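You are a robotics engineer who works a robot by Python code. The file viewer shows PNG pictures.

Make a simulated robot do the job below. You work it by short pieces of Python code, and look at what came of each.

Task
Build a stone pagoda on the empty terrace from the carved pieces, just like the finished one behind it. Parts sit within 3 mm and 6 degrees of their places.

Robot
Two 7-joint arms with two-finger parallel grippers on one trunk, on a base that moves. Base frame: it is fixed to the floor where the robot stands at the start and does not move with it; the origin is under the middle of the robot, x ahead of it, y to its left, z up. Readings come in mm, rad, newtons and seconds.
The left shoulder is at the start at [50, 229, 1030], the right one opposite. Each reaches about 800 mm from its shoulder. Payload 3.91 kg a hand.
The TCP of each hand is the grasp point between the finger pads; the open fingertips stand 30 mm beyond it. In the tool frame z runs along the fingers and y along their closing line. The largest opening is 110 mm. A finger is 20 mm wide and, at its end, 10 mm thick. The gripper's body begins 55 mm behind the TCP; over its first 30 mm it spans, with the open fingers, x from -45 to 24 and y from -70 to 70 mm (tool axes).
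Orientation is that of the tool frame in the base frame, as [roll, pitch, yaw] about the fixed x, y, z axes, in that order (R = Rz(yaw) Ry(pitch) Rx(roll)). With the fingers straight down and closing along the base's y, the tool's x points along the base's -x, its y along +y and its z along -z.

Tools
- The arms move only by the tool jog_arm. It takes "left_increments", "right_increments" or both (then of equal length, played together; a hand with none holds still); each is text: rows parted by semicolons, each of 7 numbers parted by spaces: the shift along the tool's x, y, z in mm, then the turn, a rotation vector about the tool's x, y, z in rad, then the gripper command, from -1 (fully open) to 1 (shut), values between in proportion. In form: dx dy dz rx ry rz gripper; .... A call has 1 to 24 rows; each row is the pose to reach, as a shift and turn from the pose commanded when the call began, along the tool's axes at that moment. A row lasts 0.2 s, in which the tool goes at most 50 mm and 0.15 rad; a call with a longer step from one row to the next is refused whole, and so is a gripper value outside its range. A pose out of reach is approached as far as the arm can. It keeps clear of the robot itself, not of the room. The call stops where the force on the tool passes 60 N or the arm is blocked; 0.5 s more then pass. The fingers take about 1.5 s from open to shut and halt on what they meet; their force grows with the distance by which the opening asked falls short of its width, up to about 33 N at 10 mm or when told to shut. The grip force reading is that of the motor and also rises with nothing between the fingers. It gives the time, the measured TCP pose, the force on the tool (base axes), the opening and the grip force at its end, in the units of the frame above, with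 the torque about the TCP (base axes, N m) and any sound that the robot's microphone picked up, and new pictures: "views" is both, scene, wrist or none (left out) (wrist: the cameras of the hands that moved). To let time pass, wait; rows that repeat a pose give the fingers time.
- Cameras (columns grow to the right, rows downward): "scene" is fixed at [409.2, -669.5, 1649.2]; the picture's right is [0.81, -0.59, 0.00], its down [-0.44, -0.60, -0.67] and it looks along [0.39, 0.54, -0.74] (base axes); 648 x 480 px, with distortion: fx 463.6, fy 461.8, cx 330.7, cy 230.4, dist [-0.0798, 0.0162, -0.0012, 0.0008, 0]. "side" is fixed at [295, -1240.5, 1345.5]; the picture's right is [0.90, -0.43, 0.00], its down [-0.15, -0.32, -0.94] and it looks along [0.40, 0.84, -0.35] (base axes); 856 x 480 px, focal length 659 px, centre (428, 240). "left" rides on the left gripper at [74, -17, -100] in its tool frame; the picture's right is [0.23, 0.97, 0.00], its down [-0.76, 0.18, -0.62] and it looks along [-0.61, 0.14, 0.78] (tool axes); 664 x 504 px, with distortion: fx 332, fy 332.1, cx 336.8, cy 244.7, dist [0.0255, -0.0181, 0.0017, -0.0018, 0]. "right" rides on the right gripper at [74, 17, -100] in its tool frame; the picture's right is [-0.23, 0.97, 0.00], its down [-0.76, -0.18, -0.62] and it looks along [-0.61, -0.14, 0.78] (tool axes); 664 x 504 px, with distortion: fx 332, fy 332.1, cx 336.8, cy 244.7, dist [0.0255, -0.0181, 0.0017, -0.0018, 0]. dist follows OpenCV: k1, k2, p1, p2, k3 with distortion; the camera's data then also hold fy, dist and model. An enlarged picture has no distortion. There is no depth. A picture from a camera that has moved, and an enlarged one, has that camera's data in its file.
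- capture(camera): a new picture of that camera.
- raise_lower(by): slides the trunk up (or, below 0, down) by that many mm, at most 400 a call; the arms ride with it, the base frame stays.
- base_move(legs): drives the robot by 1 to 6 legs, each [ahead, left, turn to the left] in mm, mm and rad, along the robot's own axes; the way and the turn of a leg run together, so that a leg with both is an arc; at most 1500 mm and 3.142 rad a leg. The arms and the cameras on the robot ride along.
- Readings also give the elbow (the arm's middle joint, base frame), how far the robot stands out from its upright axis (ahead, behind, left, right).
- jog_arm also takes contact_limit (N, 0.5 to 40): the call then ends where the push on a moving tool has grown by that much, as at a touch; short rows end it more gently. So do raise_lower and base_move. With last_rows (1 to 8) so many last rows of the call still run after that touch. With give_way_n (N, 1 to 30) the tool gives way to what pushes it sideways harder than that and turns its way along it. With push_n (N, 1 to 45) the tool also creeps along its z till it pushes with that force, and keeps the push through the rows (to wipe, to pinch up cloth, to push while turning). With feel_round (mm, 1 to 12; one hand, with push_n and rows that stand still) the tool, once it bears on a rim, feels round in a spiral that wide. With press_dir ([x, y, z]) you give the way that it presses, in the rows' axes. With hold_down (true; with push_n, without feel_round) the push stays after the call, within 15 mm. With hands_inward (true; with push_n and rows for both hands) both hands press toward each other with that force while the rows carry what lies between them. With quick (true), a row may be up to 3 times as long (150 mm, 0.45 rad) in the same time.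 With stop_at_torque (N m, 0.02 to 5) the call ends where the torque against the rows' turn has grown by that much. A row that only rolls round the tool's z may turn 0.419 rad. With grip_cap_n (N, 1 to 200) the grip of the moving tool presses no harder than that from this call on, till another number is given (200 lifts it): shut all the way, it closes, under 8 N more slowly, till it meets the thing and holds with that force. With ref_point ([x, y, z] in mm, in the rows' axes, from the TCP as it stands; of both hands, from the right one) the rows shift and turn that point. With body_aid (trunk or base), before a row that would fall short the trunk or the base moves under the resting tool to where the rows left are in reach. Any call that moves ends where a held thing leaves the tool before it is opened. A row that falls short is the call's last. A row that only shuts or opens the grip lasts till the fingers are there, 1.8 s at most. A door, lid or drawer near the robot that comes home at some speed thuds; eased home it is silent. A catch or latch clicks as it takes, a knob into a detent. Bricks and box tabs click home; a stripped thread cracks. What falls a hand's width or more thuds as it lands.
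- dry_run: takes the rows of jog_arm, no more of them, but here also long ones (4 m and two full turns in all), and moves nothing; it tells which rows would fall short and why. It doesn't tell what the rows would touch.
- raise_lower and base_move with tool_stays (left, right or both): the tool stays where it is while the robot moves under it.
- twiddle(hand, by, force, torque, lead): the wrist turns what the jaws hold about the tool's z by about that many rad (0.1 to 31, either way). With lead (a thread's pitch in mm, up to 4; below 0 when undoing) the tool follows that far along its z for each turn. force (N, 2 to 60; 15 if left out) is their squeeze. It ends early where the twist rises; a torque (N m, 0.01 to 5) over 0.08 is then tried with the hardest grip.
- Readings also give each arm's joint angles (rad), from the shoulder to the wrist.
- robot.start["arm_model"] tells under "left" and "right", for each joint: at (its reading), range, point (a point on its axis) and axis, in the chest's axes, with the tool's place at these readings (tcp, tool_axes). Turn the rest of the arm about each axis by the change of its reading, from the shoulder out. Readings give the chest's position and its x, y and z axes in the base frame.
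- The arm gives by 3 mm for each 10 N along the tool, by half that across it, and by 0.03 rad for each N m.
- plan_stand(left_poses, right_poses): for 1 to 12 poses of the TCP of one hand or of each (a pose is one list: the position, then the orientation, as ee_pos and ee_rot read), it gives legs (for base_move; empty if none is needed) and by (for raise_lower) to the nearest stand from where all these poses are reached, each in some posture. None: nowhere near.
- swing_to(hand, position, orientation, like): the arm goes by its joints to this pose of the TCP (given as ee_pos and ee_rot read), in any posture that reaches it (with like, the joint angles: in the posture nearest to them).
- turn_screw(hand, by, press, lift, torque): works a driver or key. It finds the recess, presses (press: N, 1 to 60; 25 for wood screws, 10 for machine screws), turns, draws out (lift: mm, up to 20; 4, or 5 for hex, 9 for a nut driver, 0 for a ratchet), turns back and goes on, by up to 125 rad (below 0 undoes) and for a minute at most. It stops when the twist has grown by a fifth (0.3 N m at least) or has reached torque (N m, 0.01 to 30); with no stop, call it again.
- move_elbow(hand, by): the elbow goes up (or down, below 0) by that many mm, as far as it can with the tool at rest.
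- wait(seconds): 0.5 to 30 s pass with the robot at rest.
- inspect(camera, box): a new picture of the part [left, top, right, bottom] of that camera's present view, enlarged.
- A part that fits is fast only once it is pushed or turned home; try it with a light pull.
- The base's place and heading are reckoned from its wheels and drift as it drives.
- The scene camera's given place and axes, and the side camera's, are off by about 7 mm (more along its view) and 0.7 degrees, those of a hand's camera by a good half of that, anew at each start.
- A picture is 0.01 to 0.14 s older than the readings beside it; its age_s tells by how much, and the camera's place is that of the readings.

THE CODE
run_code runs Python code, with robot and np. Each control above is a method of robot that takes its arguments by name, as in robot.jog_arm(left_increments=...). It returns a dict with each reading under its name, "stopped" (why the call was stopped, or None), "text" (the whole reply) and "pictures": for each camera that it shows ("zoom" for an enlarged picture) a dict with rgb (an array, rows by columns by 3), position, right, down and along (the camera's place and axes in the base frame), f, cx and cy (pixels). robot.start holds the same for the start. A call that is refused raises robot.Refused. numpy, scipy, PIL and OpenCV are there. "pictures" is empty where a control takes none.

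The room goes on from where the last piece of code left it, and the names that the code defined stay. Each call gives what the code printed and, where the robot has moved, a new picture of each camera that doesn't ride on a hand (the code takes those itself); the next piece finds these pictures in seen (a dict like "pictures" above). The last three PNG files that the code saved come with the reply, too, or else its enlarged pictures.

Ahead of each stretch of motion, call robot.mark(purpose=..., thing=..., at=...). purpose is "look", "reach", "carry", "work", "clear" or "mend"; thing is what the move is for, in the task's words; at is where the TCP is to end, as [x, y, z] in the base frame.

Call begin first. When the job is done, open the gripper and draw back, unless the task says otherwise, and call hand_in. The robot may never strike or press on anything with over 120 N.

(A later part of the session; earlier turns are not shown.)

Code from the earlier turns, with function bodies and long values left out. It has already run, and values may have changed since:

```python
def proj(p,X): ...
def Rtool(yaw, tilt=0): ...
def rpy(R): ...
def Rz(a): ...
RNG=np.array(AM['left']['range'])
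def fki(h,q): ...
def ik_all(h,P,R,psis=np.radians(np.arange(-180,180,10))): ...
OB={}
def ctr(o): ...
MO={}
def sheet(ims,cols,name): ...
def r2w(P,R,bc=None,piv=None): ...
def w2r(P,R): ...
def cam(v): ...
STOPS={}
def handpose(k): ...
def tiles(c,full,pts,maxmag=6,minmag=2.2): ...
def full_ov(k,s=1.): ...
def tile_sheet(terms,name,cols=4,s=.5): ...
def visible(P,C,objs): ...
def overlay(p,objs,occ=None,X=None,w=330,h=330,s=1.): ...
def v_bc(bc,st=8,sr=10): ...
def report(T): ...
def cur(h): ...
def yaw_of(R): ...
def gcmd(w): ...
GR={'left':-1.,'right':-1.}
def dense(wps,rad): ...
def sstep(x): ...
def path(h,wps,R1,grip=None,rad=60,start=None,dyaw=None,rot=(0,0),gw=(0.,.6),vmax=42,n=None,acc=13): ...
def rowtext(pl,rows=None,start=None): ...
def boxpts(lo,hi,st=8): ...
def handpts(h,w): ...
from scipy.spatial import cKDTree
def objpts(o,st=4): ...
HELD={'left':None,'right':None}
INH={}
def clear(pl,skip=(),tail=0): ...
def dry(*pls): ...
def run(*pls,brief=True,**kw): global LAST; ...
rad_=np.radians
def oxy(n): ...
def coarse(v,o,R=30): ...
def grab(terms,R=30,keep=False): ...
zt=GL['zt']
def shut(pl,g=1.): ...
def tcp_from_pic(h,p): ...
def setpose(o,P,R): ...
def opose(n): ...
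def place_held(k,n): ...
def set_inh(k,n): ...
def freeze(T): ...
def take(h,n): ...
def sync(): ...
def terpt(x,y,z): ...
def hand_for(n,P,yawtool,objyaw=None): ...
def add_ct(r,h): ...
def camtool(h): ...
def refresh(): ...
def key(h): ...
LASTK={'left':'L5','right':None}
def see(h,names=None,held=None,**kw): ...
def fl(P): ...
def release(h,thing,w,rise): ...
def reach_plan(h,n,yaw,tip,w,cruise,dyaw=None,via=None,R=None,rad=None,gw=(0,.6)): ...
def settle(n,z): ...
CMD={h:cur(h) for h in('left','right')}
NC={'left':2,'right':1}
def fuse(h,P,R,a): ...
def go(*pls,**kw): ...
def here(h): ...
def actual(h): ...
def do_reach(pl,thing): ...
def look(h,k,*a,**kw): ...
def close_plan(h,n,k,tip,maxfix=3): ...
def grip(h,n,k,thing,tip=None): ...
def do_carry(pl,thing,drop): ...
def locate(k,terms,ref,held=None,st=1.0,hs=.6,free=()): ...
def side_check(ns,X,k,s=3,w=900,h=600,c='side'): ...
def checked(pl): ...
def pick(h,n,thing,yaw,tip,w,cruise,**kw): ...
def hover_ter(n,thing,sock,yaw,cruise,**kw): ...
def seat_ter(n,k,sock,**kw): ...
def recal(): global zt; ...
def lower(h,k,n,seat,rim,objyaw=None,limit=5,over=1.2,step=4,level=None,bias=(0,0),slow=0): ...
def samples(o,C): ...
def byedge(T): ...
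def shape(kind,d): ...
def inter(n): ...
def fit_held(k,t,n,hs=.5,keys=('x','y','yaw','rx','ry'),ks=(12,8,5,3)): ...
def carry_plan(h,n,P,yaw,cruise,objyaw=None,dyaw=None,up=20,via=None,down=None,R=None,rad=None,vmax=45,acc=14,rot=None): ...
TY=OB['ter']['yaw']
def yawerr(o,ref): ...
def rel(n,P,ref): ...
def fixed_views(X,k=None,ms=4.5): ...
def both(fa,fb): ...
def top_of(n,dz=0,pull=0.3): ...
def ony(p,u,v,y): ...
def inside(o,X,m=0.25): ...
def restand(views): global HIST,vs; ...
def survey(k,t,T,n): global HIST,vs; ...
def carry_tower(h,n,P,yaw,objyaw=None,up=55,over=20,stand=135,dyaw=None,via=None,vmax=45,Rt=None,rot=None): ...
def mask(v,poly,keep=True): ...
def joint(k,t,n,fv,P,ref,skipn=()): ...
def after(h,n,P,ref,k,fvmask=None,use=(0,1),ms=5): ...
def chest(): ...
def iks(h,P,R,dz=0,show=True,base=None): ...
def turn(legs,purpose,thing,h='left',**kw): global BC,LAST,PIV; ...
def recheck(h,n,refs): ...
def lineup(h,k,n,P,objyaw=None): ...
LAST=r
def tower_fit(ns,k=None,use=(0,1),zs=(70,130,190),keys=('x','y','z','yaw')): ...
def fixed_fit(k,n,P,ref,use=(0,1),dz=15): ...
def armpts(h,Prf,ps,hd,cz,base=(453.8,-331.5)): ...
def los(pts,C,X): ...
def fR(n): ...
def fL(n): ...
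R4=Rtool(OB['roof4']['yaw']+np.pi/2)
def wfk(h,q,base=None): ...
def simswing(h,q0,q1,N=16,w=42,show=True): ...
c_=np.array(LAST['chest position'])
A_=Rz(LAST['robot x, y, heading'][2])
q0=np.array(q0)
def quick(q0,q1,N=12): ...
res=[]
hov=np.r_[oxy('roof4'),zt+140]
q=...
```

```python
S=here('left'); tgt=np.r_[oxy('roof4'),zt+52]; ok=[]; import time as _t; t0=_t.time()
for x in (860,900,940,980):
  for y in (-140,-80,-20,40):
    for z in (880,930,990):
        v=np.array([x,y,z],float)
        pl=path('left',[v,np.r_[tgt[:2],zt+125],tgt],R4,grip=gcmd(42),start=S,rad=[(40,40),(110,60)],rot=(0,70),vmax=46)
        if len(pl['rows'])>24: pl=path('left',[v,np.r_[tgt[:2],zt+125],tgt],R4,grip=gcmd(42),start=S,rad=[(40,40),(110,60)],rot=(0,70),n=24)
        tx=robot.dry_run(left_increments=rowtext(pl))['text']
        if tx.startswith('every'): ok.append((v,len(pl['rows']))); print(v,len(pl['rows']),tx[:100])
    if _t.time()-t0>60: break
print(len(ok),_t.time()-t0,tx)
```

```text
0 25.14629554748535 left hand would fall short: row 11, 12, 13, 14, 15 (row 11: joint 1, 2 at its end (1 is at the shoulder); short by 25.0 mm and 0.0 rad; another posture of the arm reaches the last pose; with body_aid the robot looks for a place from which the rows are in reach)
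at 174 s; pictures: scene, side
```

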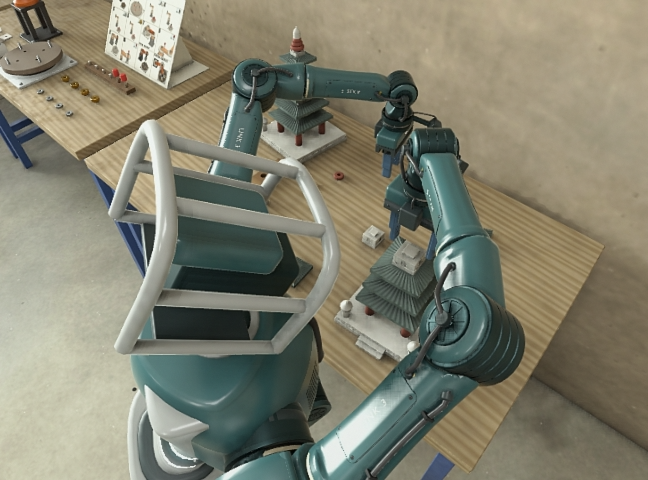

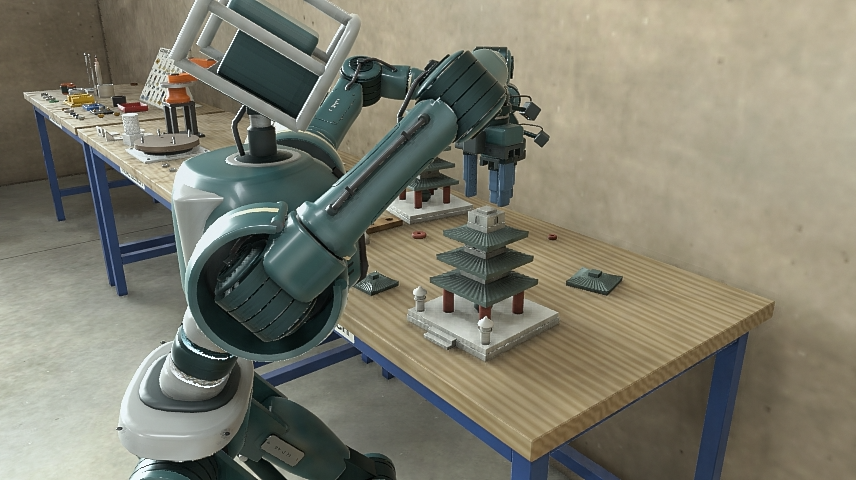

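```python
from PIL import Image
p=robot.capture(camera='right')['pictures']['right']; im=p['rgb'].copy()
import cv2
for X in [(470,-900,920),(470,-900,0),(600,-780,781),(745,-720,995),(430,-845,930)]:
    u=proj(p,np.array([X],float))[0]; print(X,u); cv2.circle(im,(int(u[0]),int(u[1])),4,(255,0,0),1)
Image.fromarray(cv2.resize(im,None,fx=1.5,fy=1.5)).save('a.png')
import glob,os
print(sorted(glob.glob('*.png'),key=os.path.getmtime)[:5], os.getcwd())
print([ (k_,STOPS[k_]['h'],np.round(handpose(k_)[0])) for k_ in STOPS if STOPS[k_]['h']=='right'])
```

```text
(470, -900, 920) [709.14 416.93]
(470, -900, 0) [487.65 154.84]
(600, -780, 781) [623.37 280.73]
(745, -720, 995) [828.08 336.6 ]
(430, -845, 930) [661.94 436.09]
['left.png', 'right.png', 'c.png', 'b.png', 'a.png'] /workdir/runs/start0
[('R1', 'right', array([ 727., -427., 1130.])), ('R2', 'right', array([ 939., -641., 1003.])), ('R28', 'right', array([ 950., -487.,  831.])), ('R29', 'right', array([ 950., -493.,  823.])), ('R30', 'right', array([ 848., -324.,  932.])), ('R31', 'right', array([ 846., -328.,  931.])), ('R33', 'right', array([ 814., -588.,  955.])), ('R39', 'right', array([ 814., -589.,  955.])), ('R44', 'right', array([ 813., -592.,  955.])), ('R54', 'right', array([ 796., -514.,  820.])), ('R55', 'right', array([ 794., -514.,  816.])), ('R57', 'right', array([ 797., -513.,  838.])), ('R58', 'right', array([ 844., -330., 1014.])), ('R59', 'right', array([ 847., -329., 1010.])), ('R60', 'right', array([ 846., -330.,  999.])), ('R61', 'right', array([ 848., -330., 1041.]))]
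at 174 s; pictures: a.png
```

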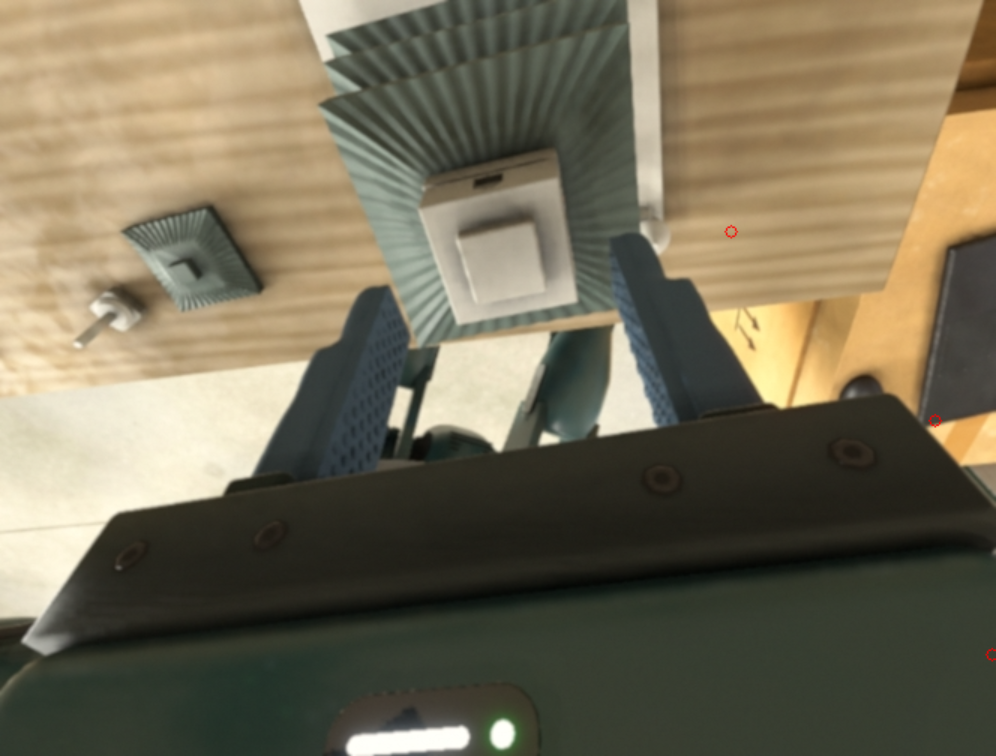

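```python
S=here('right')
for end,via in [((470,-890,945),(740,-700,1010)),((480,-870,930),(740,-690,1000)),((500,-900,950),(740,-700,1010)),((450,-900,930),(740,-720,1000))]:
    pl=path('right',[np.array(via,float),np.array(end,float)],Rtool(rad_(-45)),start=S,rad=[(160,160)],vmax=46); print(end,len(pl['rows']),robot.dry_run(right_increments=rowtext(pl))['text'][:200])
clear(pl)
Psw=np.array([925,-85,945.]); sol=[s for s in iks('left',Psw,R4,show=False) if round(np.degrees(s[0]))==100][0]; print(sol)
simswing('left',q0,sol[1],N=12)
```

```text
(470, -890, 945) 21 every row is in reach
(480, -870, 930) 21 every row is in reach
(500, -900, 950) 21 every row is in reach
(450, -900, 930) 21 every row is in reach
right 21 rows; near: {'fing-st3': (10.3, 1), 'fing-roof3': (34.1, 1.5)}
(np.float64(1.7453292519943295), array([ 1.71,  1.39, -1.38,  1.98, -1.41,  1.87, -0.1 ]), np.float64(0.1398966578641212))
0.0 [1040.  -70.  941.] tilt 0 dev 0 low 130 hand 123 st4 arm 238 mast E [ 774.   67. 1166.]
0.08 [1023.  -23.  959.] tilt 1 dev 51 low 148 hand 147 st4 arm 238 mast E [ 744.   91. 1171.]
0.17 [1002.   14.  967.] tilt 1 dev 91 low 155 hand 154 ring2 arm 238 mast E [ 715.  113. 1166.]
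0.25 [981.  40. 965.] tilt 1 dev 118 low 154 hand 146 ring2 arm 237 mast E [ 691.  132. 1154.]
0.33 [961.  54. 956.] tilt 2 dev 133 low 144 hand 130 model arm 234 mast E [ 673.  148. 1135.]
0.42 [946.  56. 944.] tilt 5 dev 137 low 130 hand 123 model arm 227 model E [ 662.  159. 1113.]
0.5 [935.  48. 931.] tilt 7 dev 131 low 116 hand 110 ring1 arm 224 model E [ 658.  166. 1089.]
0.58 [929.  32. 920.] tilt 9 dev 117 low 104 hand 105 ring1 arm 217 mast E [ 662.  168. 1067.]
0.67 [927.  10. 914.] tilt 10 dev 98 low 98 hand 112 ring1 arm 210 mast E [ 672.  167. 1049.]
0.75 [926. -16. 914.] tilt 10 dev 75 low 98 hand 111 st4 arm 203 mast E [ 687.  162. 1036.]
0.83 [926. -41. 919.] tilt 8 dev 50 low 104 hand 101 st4 arm 198 mast E [ 705.  154. 1031.]
0.92 [926. -65. 930.] tilt 5 dev 24 low 116 hand 99 st4 arm 198 mast E [ 723.  145. 1034.]
1.0 [925. -85. 945.] tilt 0 dev 0 low 134 hand 105 st4 arm 201 mast E [ 740.  135. 1044.]
at 174 s; pictures: scene, side
```

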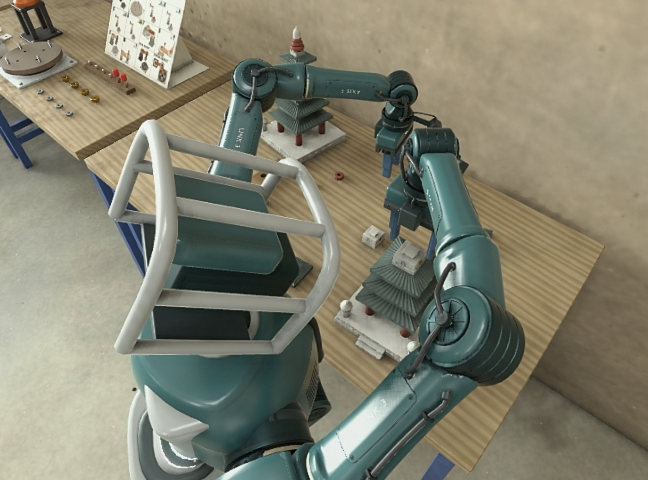

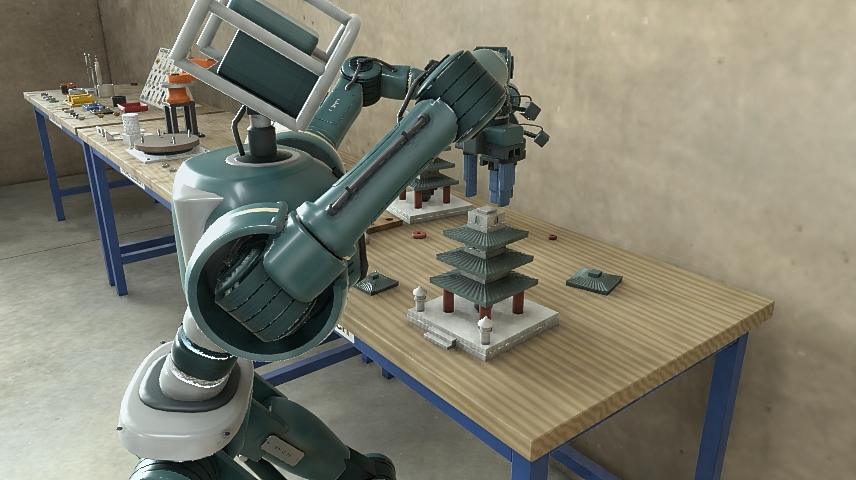

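```python
S=here('right')
pl=path('right',[S[0]+[-25,-85,14],np.array([735,-700,1005.]),np.array([470,-890,945.])],Rtool(rad_(-45)),start=S,rad=[(60,60),(150,150)],vmax=46,rot=(40,0)); clear(pl); checked(pl)
robot.mark(purpose='clear',thing='third storey',at=fl(pl['rows'][-1][0])); r=go(pl); assert not r['stopped']
Pr,Rr=w2r(Psw,R4)
robot.mark(purpose='reach',thing='fourth roof',at=fl(np.r_[oxy('roof4'),zt+52]))
r=robot.swing_to(hand='left',position=fl(Pr),orientation=[float(x) for x in rpy(Rr)],like=[float(x) for x in sol[1]]); LAST=r
print(r['text'])
CMD['left']=cur('left'); NC['left']=1; LASTK['left']=None
```

```text
right 22 rows; near: {'fing-st3': (17.1, 0.5), 'fing-roof3': (41.2, 0.5)}
right t 179.3 stop None at [ 471.16 -890.65  944.52] err [ 1.16 -0.65 -0.48] mrad [ 2.56 -4.45 -0.42] F [-0.4, 0.3, -0.2] w 63.4 grip 0.1 q [1.585, 2.087, -1.223, 2.059, -1.4, 1.887, -2.683] elbow [208.0, -785.1, 1034.4] chest z 1032.2
["right joints allow a turn about the tool's z of: [5.76, -0.349]"]
   vs tracked aim [ 1.16 -0.65 -0.48] [ 2.56 -4.45 -0.42]
t: 184.2
left_ee_pos: [925.7, -88.3, 945.2]
left_ee_rot: [3.14, -0.001, -1.047]
left_contact_force: [-0.3, -0.3, -0.3]
left_wrist_torque: [-0.03, 0.02, -0.01]
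left_gripper_width: 42.3
left_finger_force: 0.1
left_joint angles: [1.164, 1.328, -0.756, 1.981, -1.489, 1.991, -0.087]
left_elbow: [753.2, 123.7, 1011.7]
right_ee_pos: [471.2, -893.2, 944.5]
right_ee_rot: [3.139, 0.002, 2.352]
right_contact_force: [0.3, -0.5, 1.0]
right_wrist_torque: [-0.01, 0.03, -0.02]
right_gripper_width: 63.4
right_finger_force: 0.1
right_joint angles: [1.566, 2.089, -1.21, 2.059, -1.393, 1.88, -2.681]
right_elbow: [206.8, -781.7, 1038.0]
trunk travel left (down, up): [-250.0, 253.0]
robot x, y, heading: [453.1, -332.3, -0.327]
stands out: [461.0, 295.0, 594.0, 588.0]
chest position: [453.7, -330.7, 1031.0]
chest axes: [[0.9467, -0.3222, 0.0], [0.3222, 0.9467, 0.0001], [0.0, -0.0001, 1.0]]
at 184 s; pictures: scene, side
```

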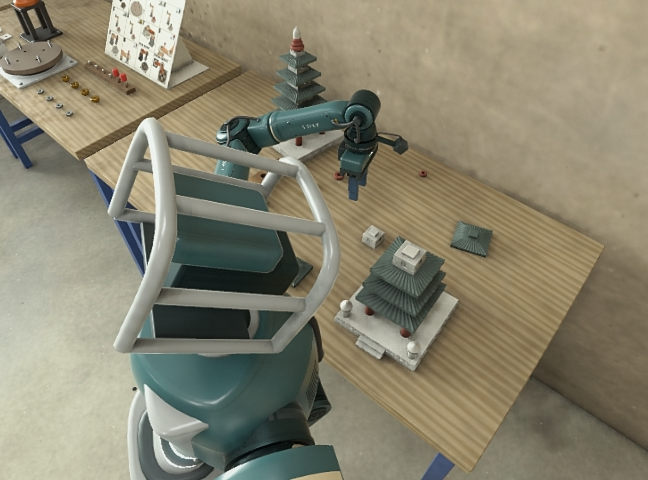

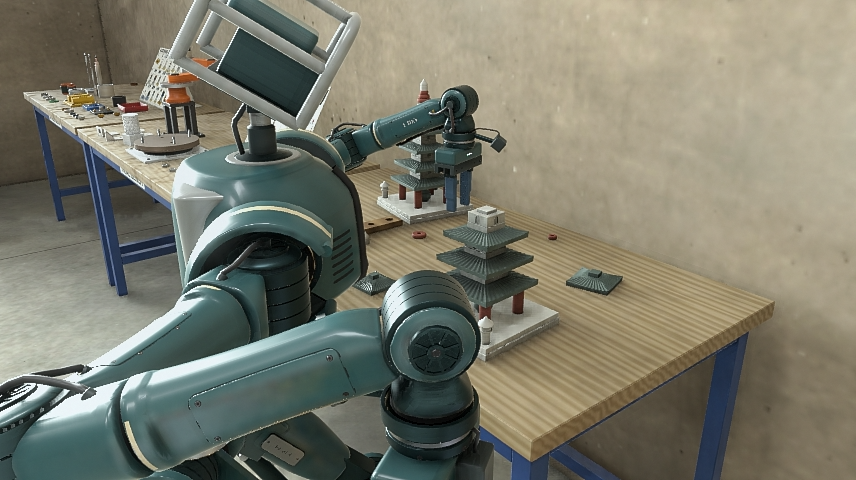

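```python
CMD['left']=(Psw.copy(),R4.copy()); print(cur('left')[0])
k,t=pick('left','roof4','fourth roof',np.degrees(OB['roof4']['yaw'])+90,22,42,125)
print(INH['roof4'][0]); full_ov(k)
```

```text
[924.43 -84.85 945.71]
left 12 rows; near: {'fing-roof4': (8.6, 11), 'fing-table': (22.0, 11)}
left t 187.0 stop None at [1138.06 -280.88  831.32] err [ 1.01  0.99 -1.69] mrad [-0.93  1.09 -0.81] F [-0.1, 0.0, 0.3] w 42.3 grip 0.1 q [1.503, 0.414, -1.426, 0.728, -1.698, 1.6, -0.414] elbow [885.3, -122.1, 1015.4] chest z 1030.6
["left joints allow a turn about the tool's z of: [2.443, -3.316]"]
   vs tracked aim [ 1.01  0.99 -1.69] [-0.93  1.09 -0.81]
roof4 [ 0.21 -0.3  -0.04  0.02]; 
n 247 median|r| 0.46 out 0.02
stop [-0.16  0.22  0.04 -0.01 -0.2   0.  ]
{(0, '-y'): (20, 0.6), (1, '-y'): (8, 0.3), (2, '+x'): (20, -0.6), (2, '+y'): (20, 0.7), (2, '-x'): (20, -0.9), (2, '-y'): (20, 0.1), (4, '+x'): (20, -0.0), (4, '+y'): (22, -0.0), (4, '-x'): (18, -0.3), (4, '-y'): (33, -0.7), (5, '+x'): (18, -0.2), (5, '-y'): (20, 0.4)}
roof4 in hand [ 0.82 -0.26 50.66] lean mrad [ 0.82 -0.71] yaw 0.08
[ 0.82 -0.26 50.66]
at 187 s; pictures: scene, side, 790_zoom.png
```

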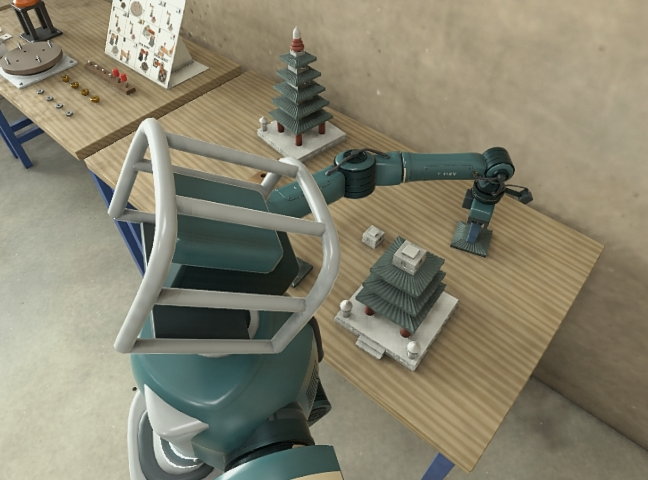

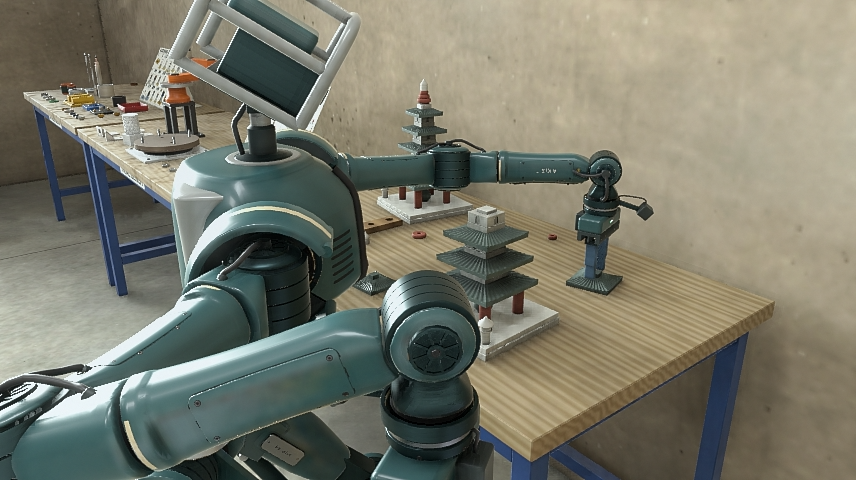

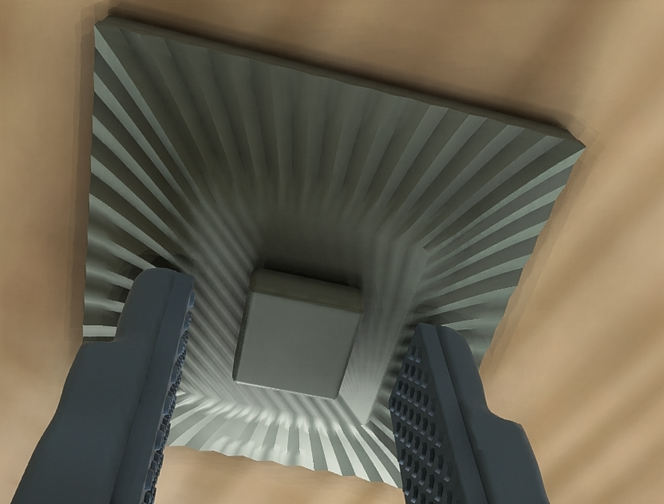

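```python
r=grip('left','roof4',k,'fourth roof',tip=18.4)
k,t=see('left',held='roof4') if False else see('left')
fit_held(k,t,'roof4',keys=('x','y','yaw'))
seat=top_of('st3',183.0+28.0,pull=.5); print(seat, seat-terpt(0,0,0))
pl=carry_tower('left','roof4',seat+[0,0,11],106.8,objyaw=TY,up=55,over=20,stand=135)
iks('left',*pl['rows'][-1][:2]); dry(pl)
```

```text
line-up [0.   0.   2.26] 0
left t 188.4 stop None at [1136.66 -282.09  830.92] err [-0.89 -0.71  1.01] mrad [-0.47  0.55 -0.41] F [-1.4, -0.1, -0.1] w 21.4 grip 33.2 q [1.499, 0.415, -1.426, 0.731, -1.7, 1.597, -0.41] elbow [883.8, -123.0, 1013.2] chest z 1030.6
["left joints allow a turn about the tool's z of: [2.443, -3.316]"]
   vs tracked aim [-0.89 -0.71  1.01] [-0.47  0.55 -0.41]
n 215 median|r| 0.45 out 0.03
roof4 in hand [ 0.85  0.3  48.39] lean mrad [ 0.82 -0.71] yaw 0.1
[ 846.83 -328.83  992.01] [  0.53  -0.79 211.  ]
left 14 rows; near: {'held-st3': (5.1, 13), 'held-table': (7.8, 0), 'fing-st3': (23.5, 13), 'fing-table': (26.3, 0), 'held-roof3': (30.5, 13)}
  psi 30 [ 2.85  0.33 -2.48  1.85 -0.46  1.28 -0.21] 0.09
  psi 40 [ 2.75  0.43 -2.33  1.85 -0.59  1.35 -0.08] 0.22
  psi 50 [ 2.63  0.52 -2.17  1.85 -0.72  1.43  0.03] 0.34
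  psi 60 [ 2.49  0.59 -1.99  1.85 -0.83  1.53  0.13] 0.47
  psi 70 [ 2.33  0.63 -1.79  1.85 -0.93  1.64  0.22] 0.36
  psi 80 [ 2.16  0.65 -1.58  1.85 -1.02  1.76  0.3 ] 0.25
  psi 90 [ 1.99  0.63 -1.37  1.85 -1.11  1.88  0.37] 0.12
every row is in reach
at 188 s; pictures: scene, side, 794_zoom.png
```

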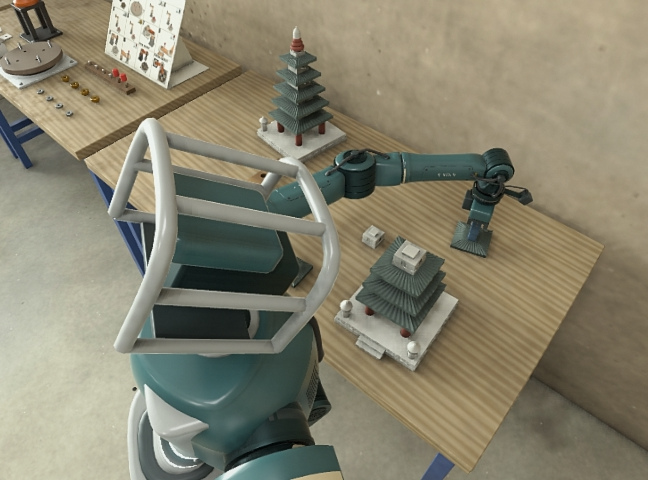

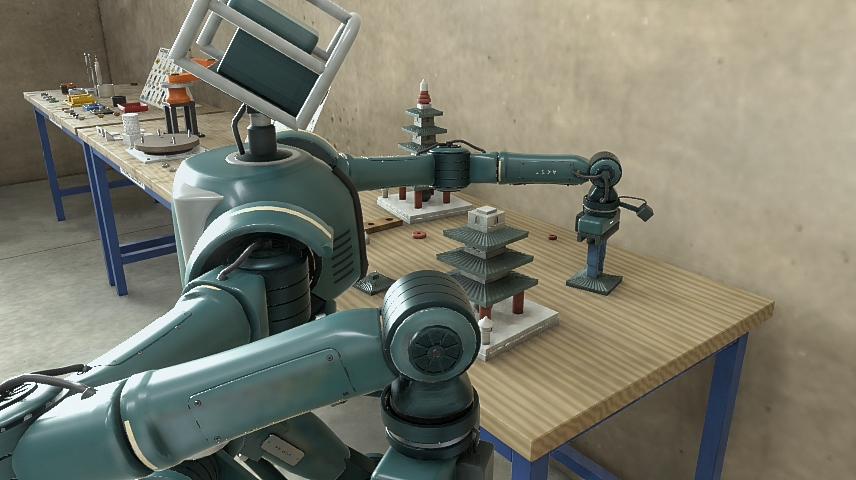

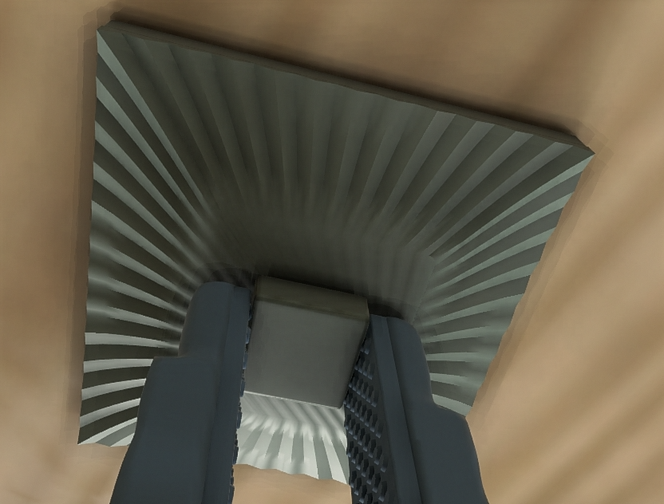

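```python
r=do_carry(pl,'fourth roof',11); assert not r['stopped']
k,t=see('left'); fv=fixed_views(seat+[0,0,15],k,6)
joint(k,t,'roof4',fv,seat,TY)
```

```text
left t 191.6 stop None at [ 846.19 -327.96 1052.85] err [-0.63 -0.06  1.45] mrad [-1.39 -0.3   2.7 ] F [0.2, -0.3, -2.2] w 21.4 grip 32.9 q [2.19, 0.646, -1.614, 1.85, -1.0, 1.744, 0.293] elbow [829.2, -37.7, 1182.0] chest z 1030.6
["left joints allow a turn about the tool's z of: [3.316, -3.316]"]
   vs tracked aim [-0.63 -0.06  1.45] [-1.39 -0.3   2.7 ]
ter [ 2.22 -0.91  0.73  0.2 ]; L2 [ 2.03 -0.91 -0.19  0.  ]; mast [ 0.69 -0.53 -0.06 -0.44]; ring2 [ 0.31 -2.21  0.07  0.  ]; st3 [-0.3  -0.1   0.27 -0.33]; st4 [ 1.65  0.8  -0.77  0.14]; roofA [ 4.2  -1.5   0.38 -1.41]; roof2 [ 4.34  0.    0.42 -0.04]; roof3 [ 4.06 -0.13  0.31 -0.31]; roof5 [ 1.19 -0.61  0.35  0.36]; 
n 756 median|r| 0.42 out 0.12
hand cam  [-2.04  0.77 12.81  1.03  0.54  1.22] stop [-2.15  0.19 -0.95  1.47 -0.33 -3.02] [0.1  0.07 0.12]
n 417 median|r| 0.37 out 0.1
fixed     [-1.67  0.73 12.78  1.49 -1.72  0.12] [0.1  0.08 0.07]
n 1144 median|r| 0.4 out 0.11
joint     [-1.64  0.73 12.78  1.66 -2.8  -0.97] stop [-1.99  0.22 -1.03  1.54  0.06 -2.78] [0.1  0.08 0.07]
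roof4 in hand [ 0.99  0.06 48.34] lean mrad [0.28 3.02] yaw -0.04
vs aim [-1.67  0.77  1.3 ] [1.52 1.02 0.65]
at 192 s; pictures: scene, side, a.png
```

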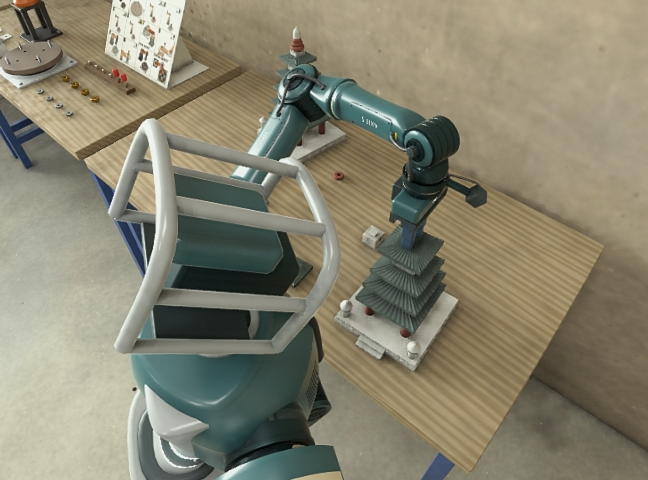

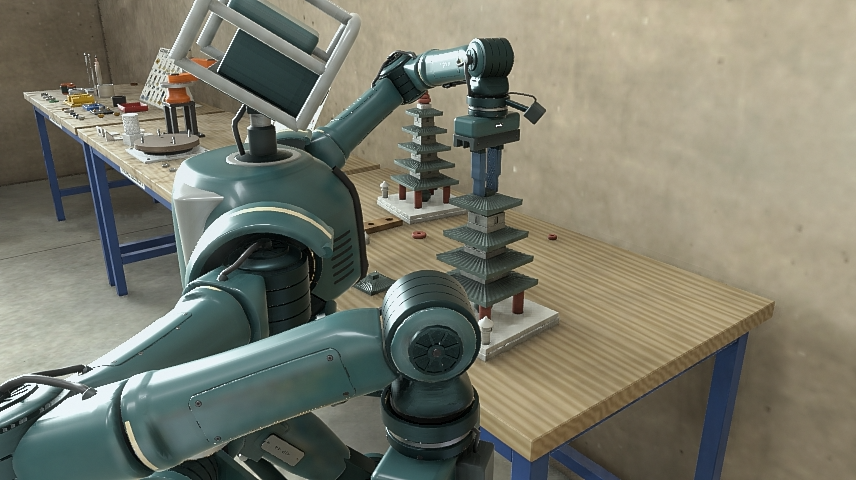

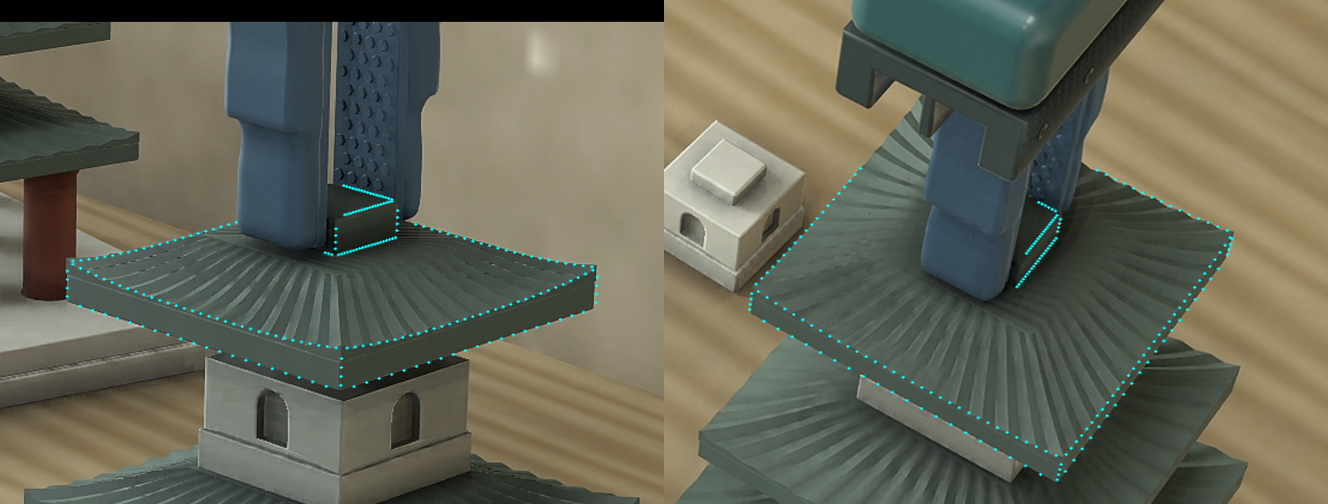

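```python
r=lower('left',k,'roof4',seat,6.3,objyaw=TY,limit=6,over=1.5,step=3,level=False)
k,t=see('left'); place_held(k,'roof4'); fixed_fit(k,'roof4',seat,TY)
```

```text
shift [  1.64  -0.73 -12.78] turn mrad [0. 0. 0.]
left t 192.9 stop None at [ 848.39 -330.35 1040.25] err [ 1.79 -2.46  1.4 ] mrad [-4.12 -2.77  1.25] F [0.4, 0.1, 2.3] w 21.4 grip 33.7 q [2.166, 0.649, -1.625, 1.871, -1.026, 1.719, 0.298] elbow [833.2, -35.6, 1176.8] chest z 1030.7
["left joints allow a turn about the tool's z of: [3.316, -3.142]"]
   vs tracked aim [ 0.1  -1.67  2.69] [-2.6  -1.75  1.9 ]
n 420 median|r| 0.33 out 0.1
fixed     [ 0.39 -1.   -0.23  1.52 -2.44 -0.08] [0.1  0.08 0.07]
roof4 in hand [ 0.69  0.72 48.91] lean mrad [2.27 1.84] yaw -0.02
at 193 s; pictures: scene, side, a.png
```

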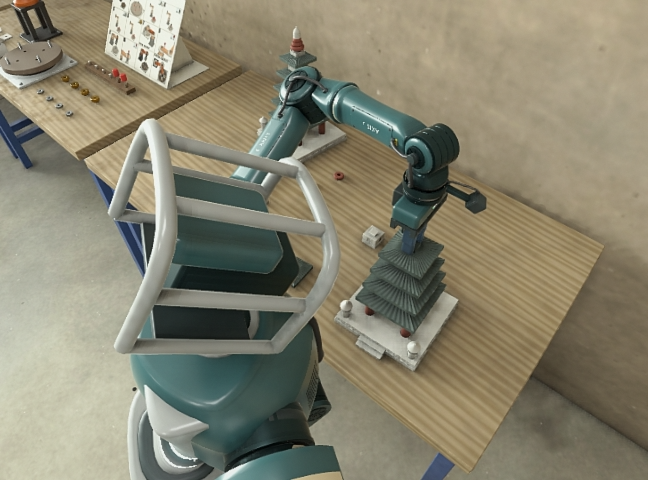

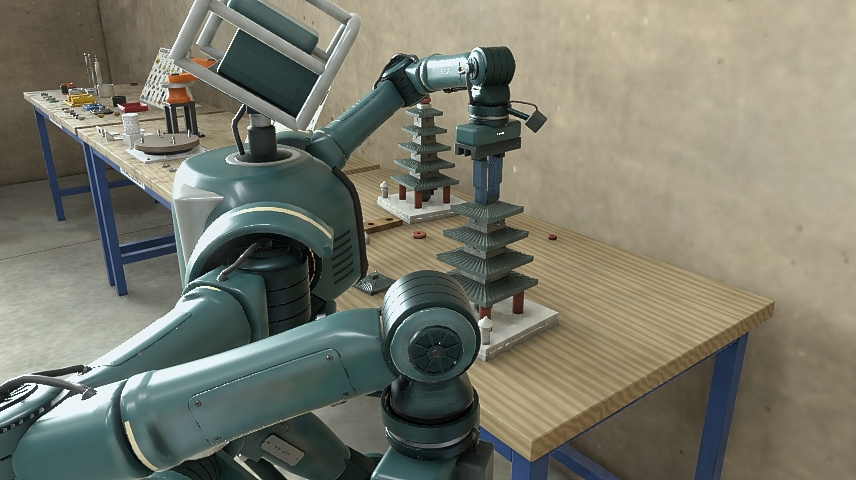

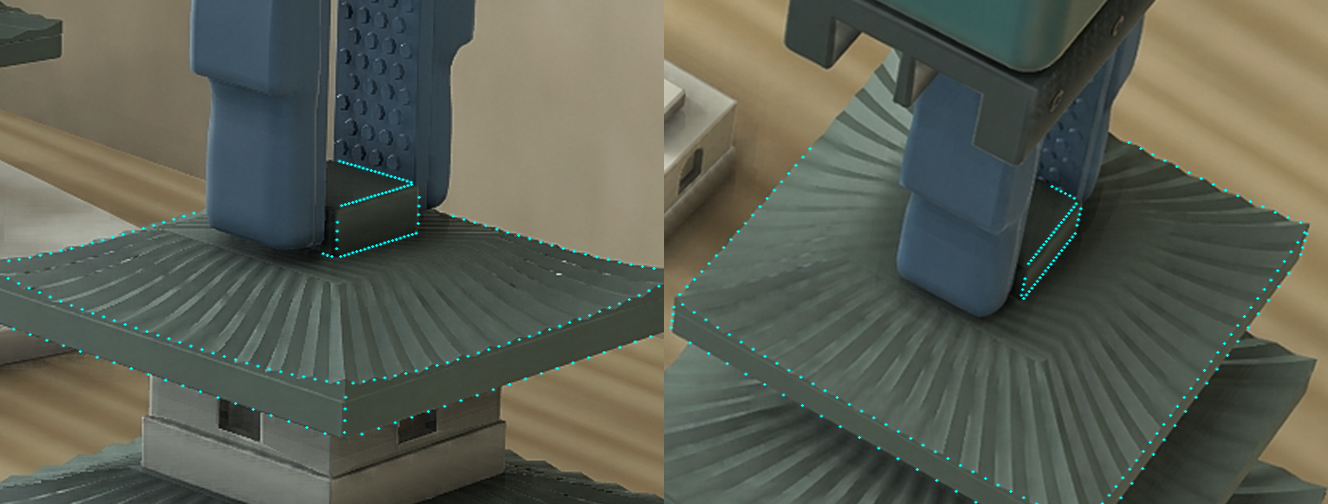

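```python
joint(k,t,'roof4',fixed_views(seat+[0,0,10],k,6),terpt(0,0,0),TY,skipn=('st3',))
V=tower_fit(['roof2','roof3','st3','roof4'],k,zs=(170,215))
sheet([overlay(cam(v),[OB[n] for n in ['roof2','roof3','st3','roof4']],v['occ']) for v in V[:2]],2,'a.png')
```

```text
ter [ 1.02 -0.54 -0.09  0.2 ]; L2 [ 0.63 -0.49 -0.17  0.  ]; mast [ 0.22  0.11 -0.05  0.07]; st4 [ 0.78  0.82 -1.05 -0.01]; roofA [ 2.86 -0.1  -0.06 -0.5 ]; roof2 [ 2.33 -0.04 -0.07 -0.16]; roof3 [ 1.4  -0.12  2.12  0.04]; roof5 [ 0.57 -0.22  0.38  0.23]; 
n 723 median|r| 0.45 out 0.1
hand cam  [  0.11  -1.65 210.23   2.28  -2.84  -0.59] stop [-0.83  0.1  -0.54  0.76 -0.41 -0.51] [0.1  0.06 0.1 ]
n 424 median|r| 0.35 out 0.12
fixed     [  0.96  -1.63 210.75   2.85  -1.91   0.32] [0.1  0.08 0.07]
n 1328 median|r| 0.42 out 0.09
joint     [  0.77  -1.71 210.82   2.17  -0.01   0.69] stop [-0.7   0.12 -0.54  0.7   0.03 -0.42] [0.06 0.06 0.06]
roof4 in hand [ 0.92  0.22 48.32] lean mrad [ 2.91 -0.47] yaw 0.05
vs aim [-1.34 -0.11  2.59] [ 0.52 -0.3   0.67]
n 1778 median|r| 0.35 out 0.08
   roof2 [  0.48  -0.35 120.7    0.     0.    -4.46]
   roof3 [  0.39  -0.84 165.7    0.     0.     1.94]
   st3 [ -0.06  -2.45 183.33   0.     0.    -0.12]
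   roof4 [  0.88  -1.72 210.77   2.17  -0.01   1.45]
at 193 s; pictures: a.png
```

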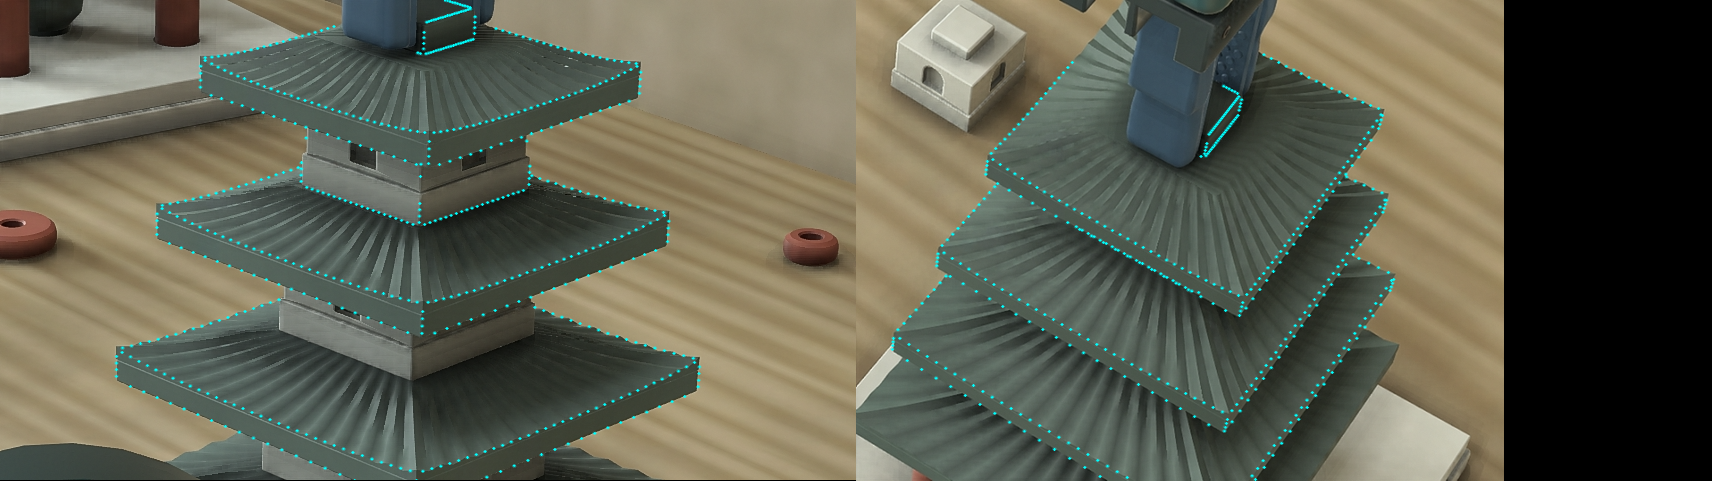

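```python
S=here('left'); d=np.array([-.6,1.4,.3])
robot.mark(purpose='carry',thing='fourth roof',at=fl(S[0]+d))
r=go(dict(h='left',start=S,rows=[(S[0]+d/2,S[1],GR['left']),(S[0]+d,S[1],GR['left'])]),contact_limit=5)
OB['roof4']['x']-=.4; OB['roof4']['y']+=1
V=tower_fit(['roof2','roof3','roof4'],k,zs=(170,215))
```

```text
left t 193.4 stop None at [ 848.19 -330.15 1040.35] err [ 0.5  -2.87  2.49] mrad [-2.6  -1.75  1.9 ] F [1.3, -0.1, 2.5] w 21.4 grip 33.4 q [2.168, 0.653, -1.623, 1.873, -1.026, 1.717, 0.3] elbow [834.3, -35.5, 1176.5] chest z 1030.6
["left joints allow a turn about the tool's z of: [3.316, -3.142]"]
   vs tracked aim [ 0.5  -2.87  2.49] [-2.6  -1.75  1.9 ]
n 1604 median|r| 0.36 out 0.06
   roof2 [  0.44  -0.27 120.66   0.     0.    -3.84]
   roof3 [  0.29  -0.76 165.67   0.     0.     2.31]
   roof4 [  0.68  -1.56 210.74   2.17  -0.01   1.46]
at 193 s; pictures: scene, side, 844_zoom.png, 845_zoom.png, 846_zoom.png
```

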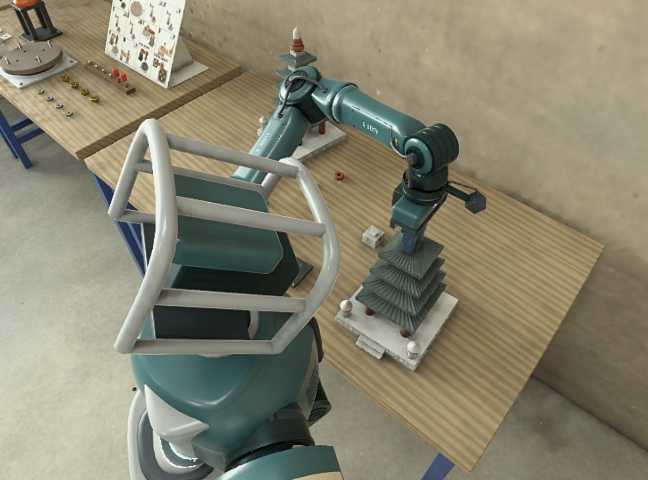

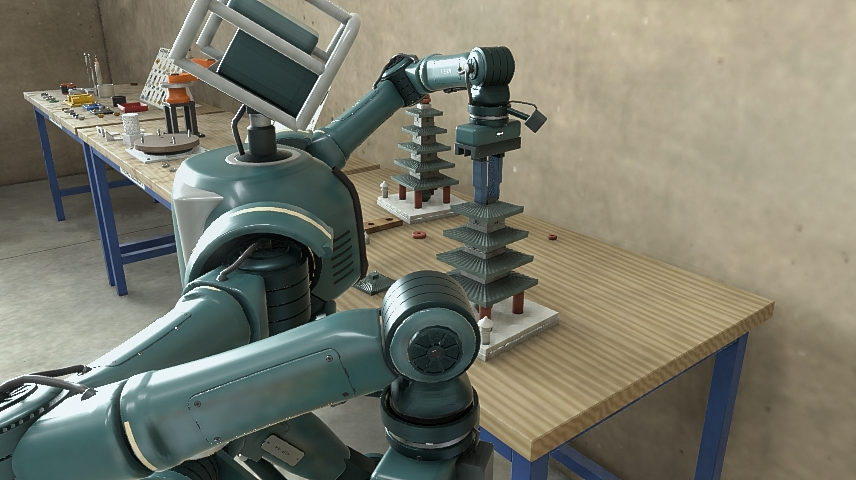

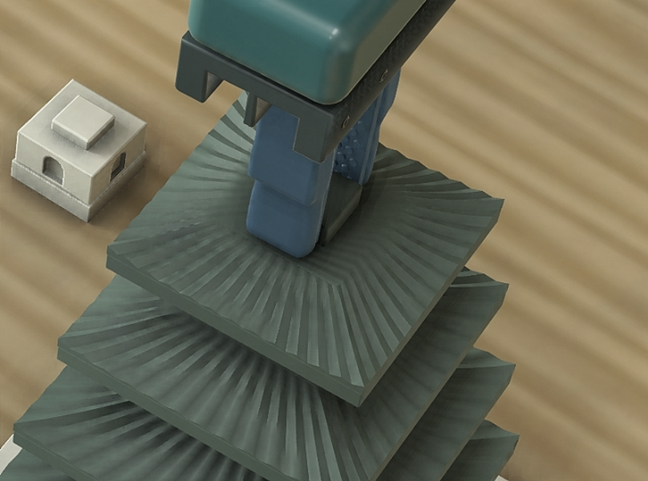

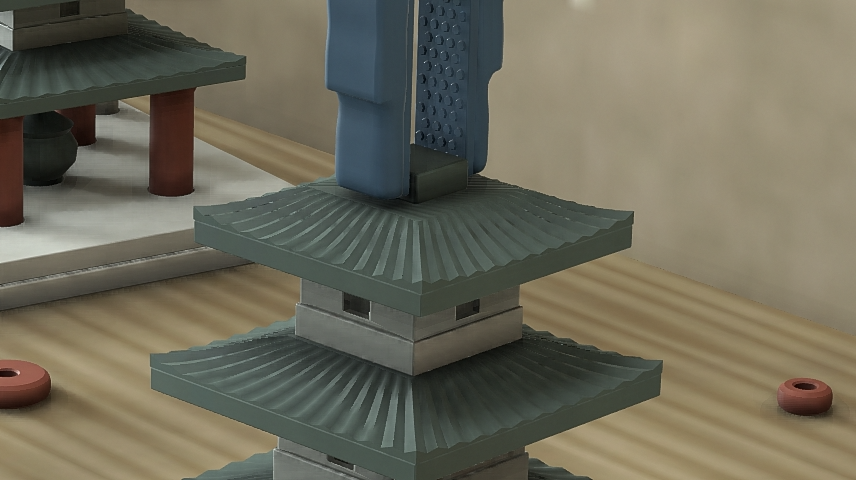

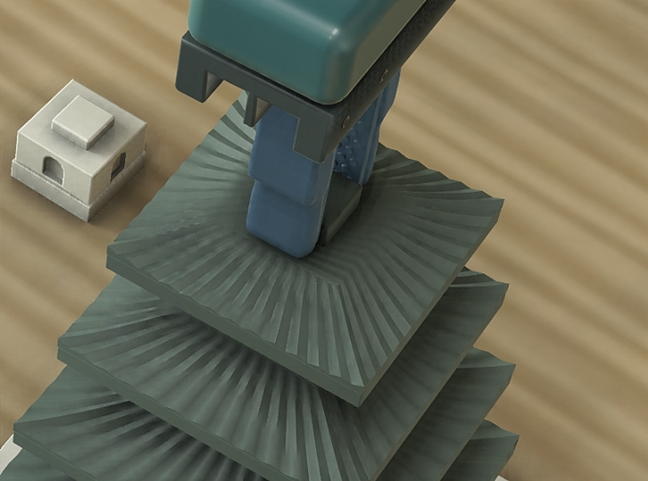

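```python
S=here('left'); d=np.array([-.3,1.3,1.1])
robot.mark(purpose='carry',thing='fourth roof',at=fl(S[0]+d))
r=go(dict(h='left',start=S,rows=[(S[0]+d/2,S[1],GR['left']),(S[0]+d,S[1],GR['left'])]),contact_limit=5)
OB['roof4']['y']+=.6
V=tower_fit(['roof2','roof3','roof4'],k,zs=(170,215))
sheet([overlay(cam(v),[OB[n] for n in ['roof2','roof3','roof4']],v['occ']) for v in V[2:]],2,'a.png')
```

```text
left t 194.1 stop None at [ 846.68 -327.75 1040.15] err [-0.7  -1.78  1.19] mrad [-2.88 -0.79  1.89] F [1.3, -2.0, 0.9] w 21.4 grip 32.8 q [2.168, 0.656, -1.623, 1.876, -1.025, 1.719, 0.298] elbow [829.9, -33.5, 1172.9] chest z 1030.6
["left joints allow a turn about the tool's z of: [3.316, -3.142]"]
   vs tracked aim [-0.7  -1.78  1.19] [-2.88 -0.79  1.89]
n 1568 median|r| 0.4 out 0.07
   roof2 [  0.48  -0.23 120.67   0.     0.    -4.17]
   roof3 [  0.34  -0.72 165.72   0.     0.     2.2 ]
   roof4 [  0.12  -0.38 210.79   2.17  -0.01   3.6 ]
at 194 s; pictures: scene, side, a.png
```

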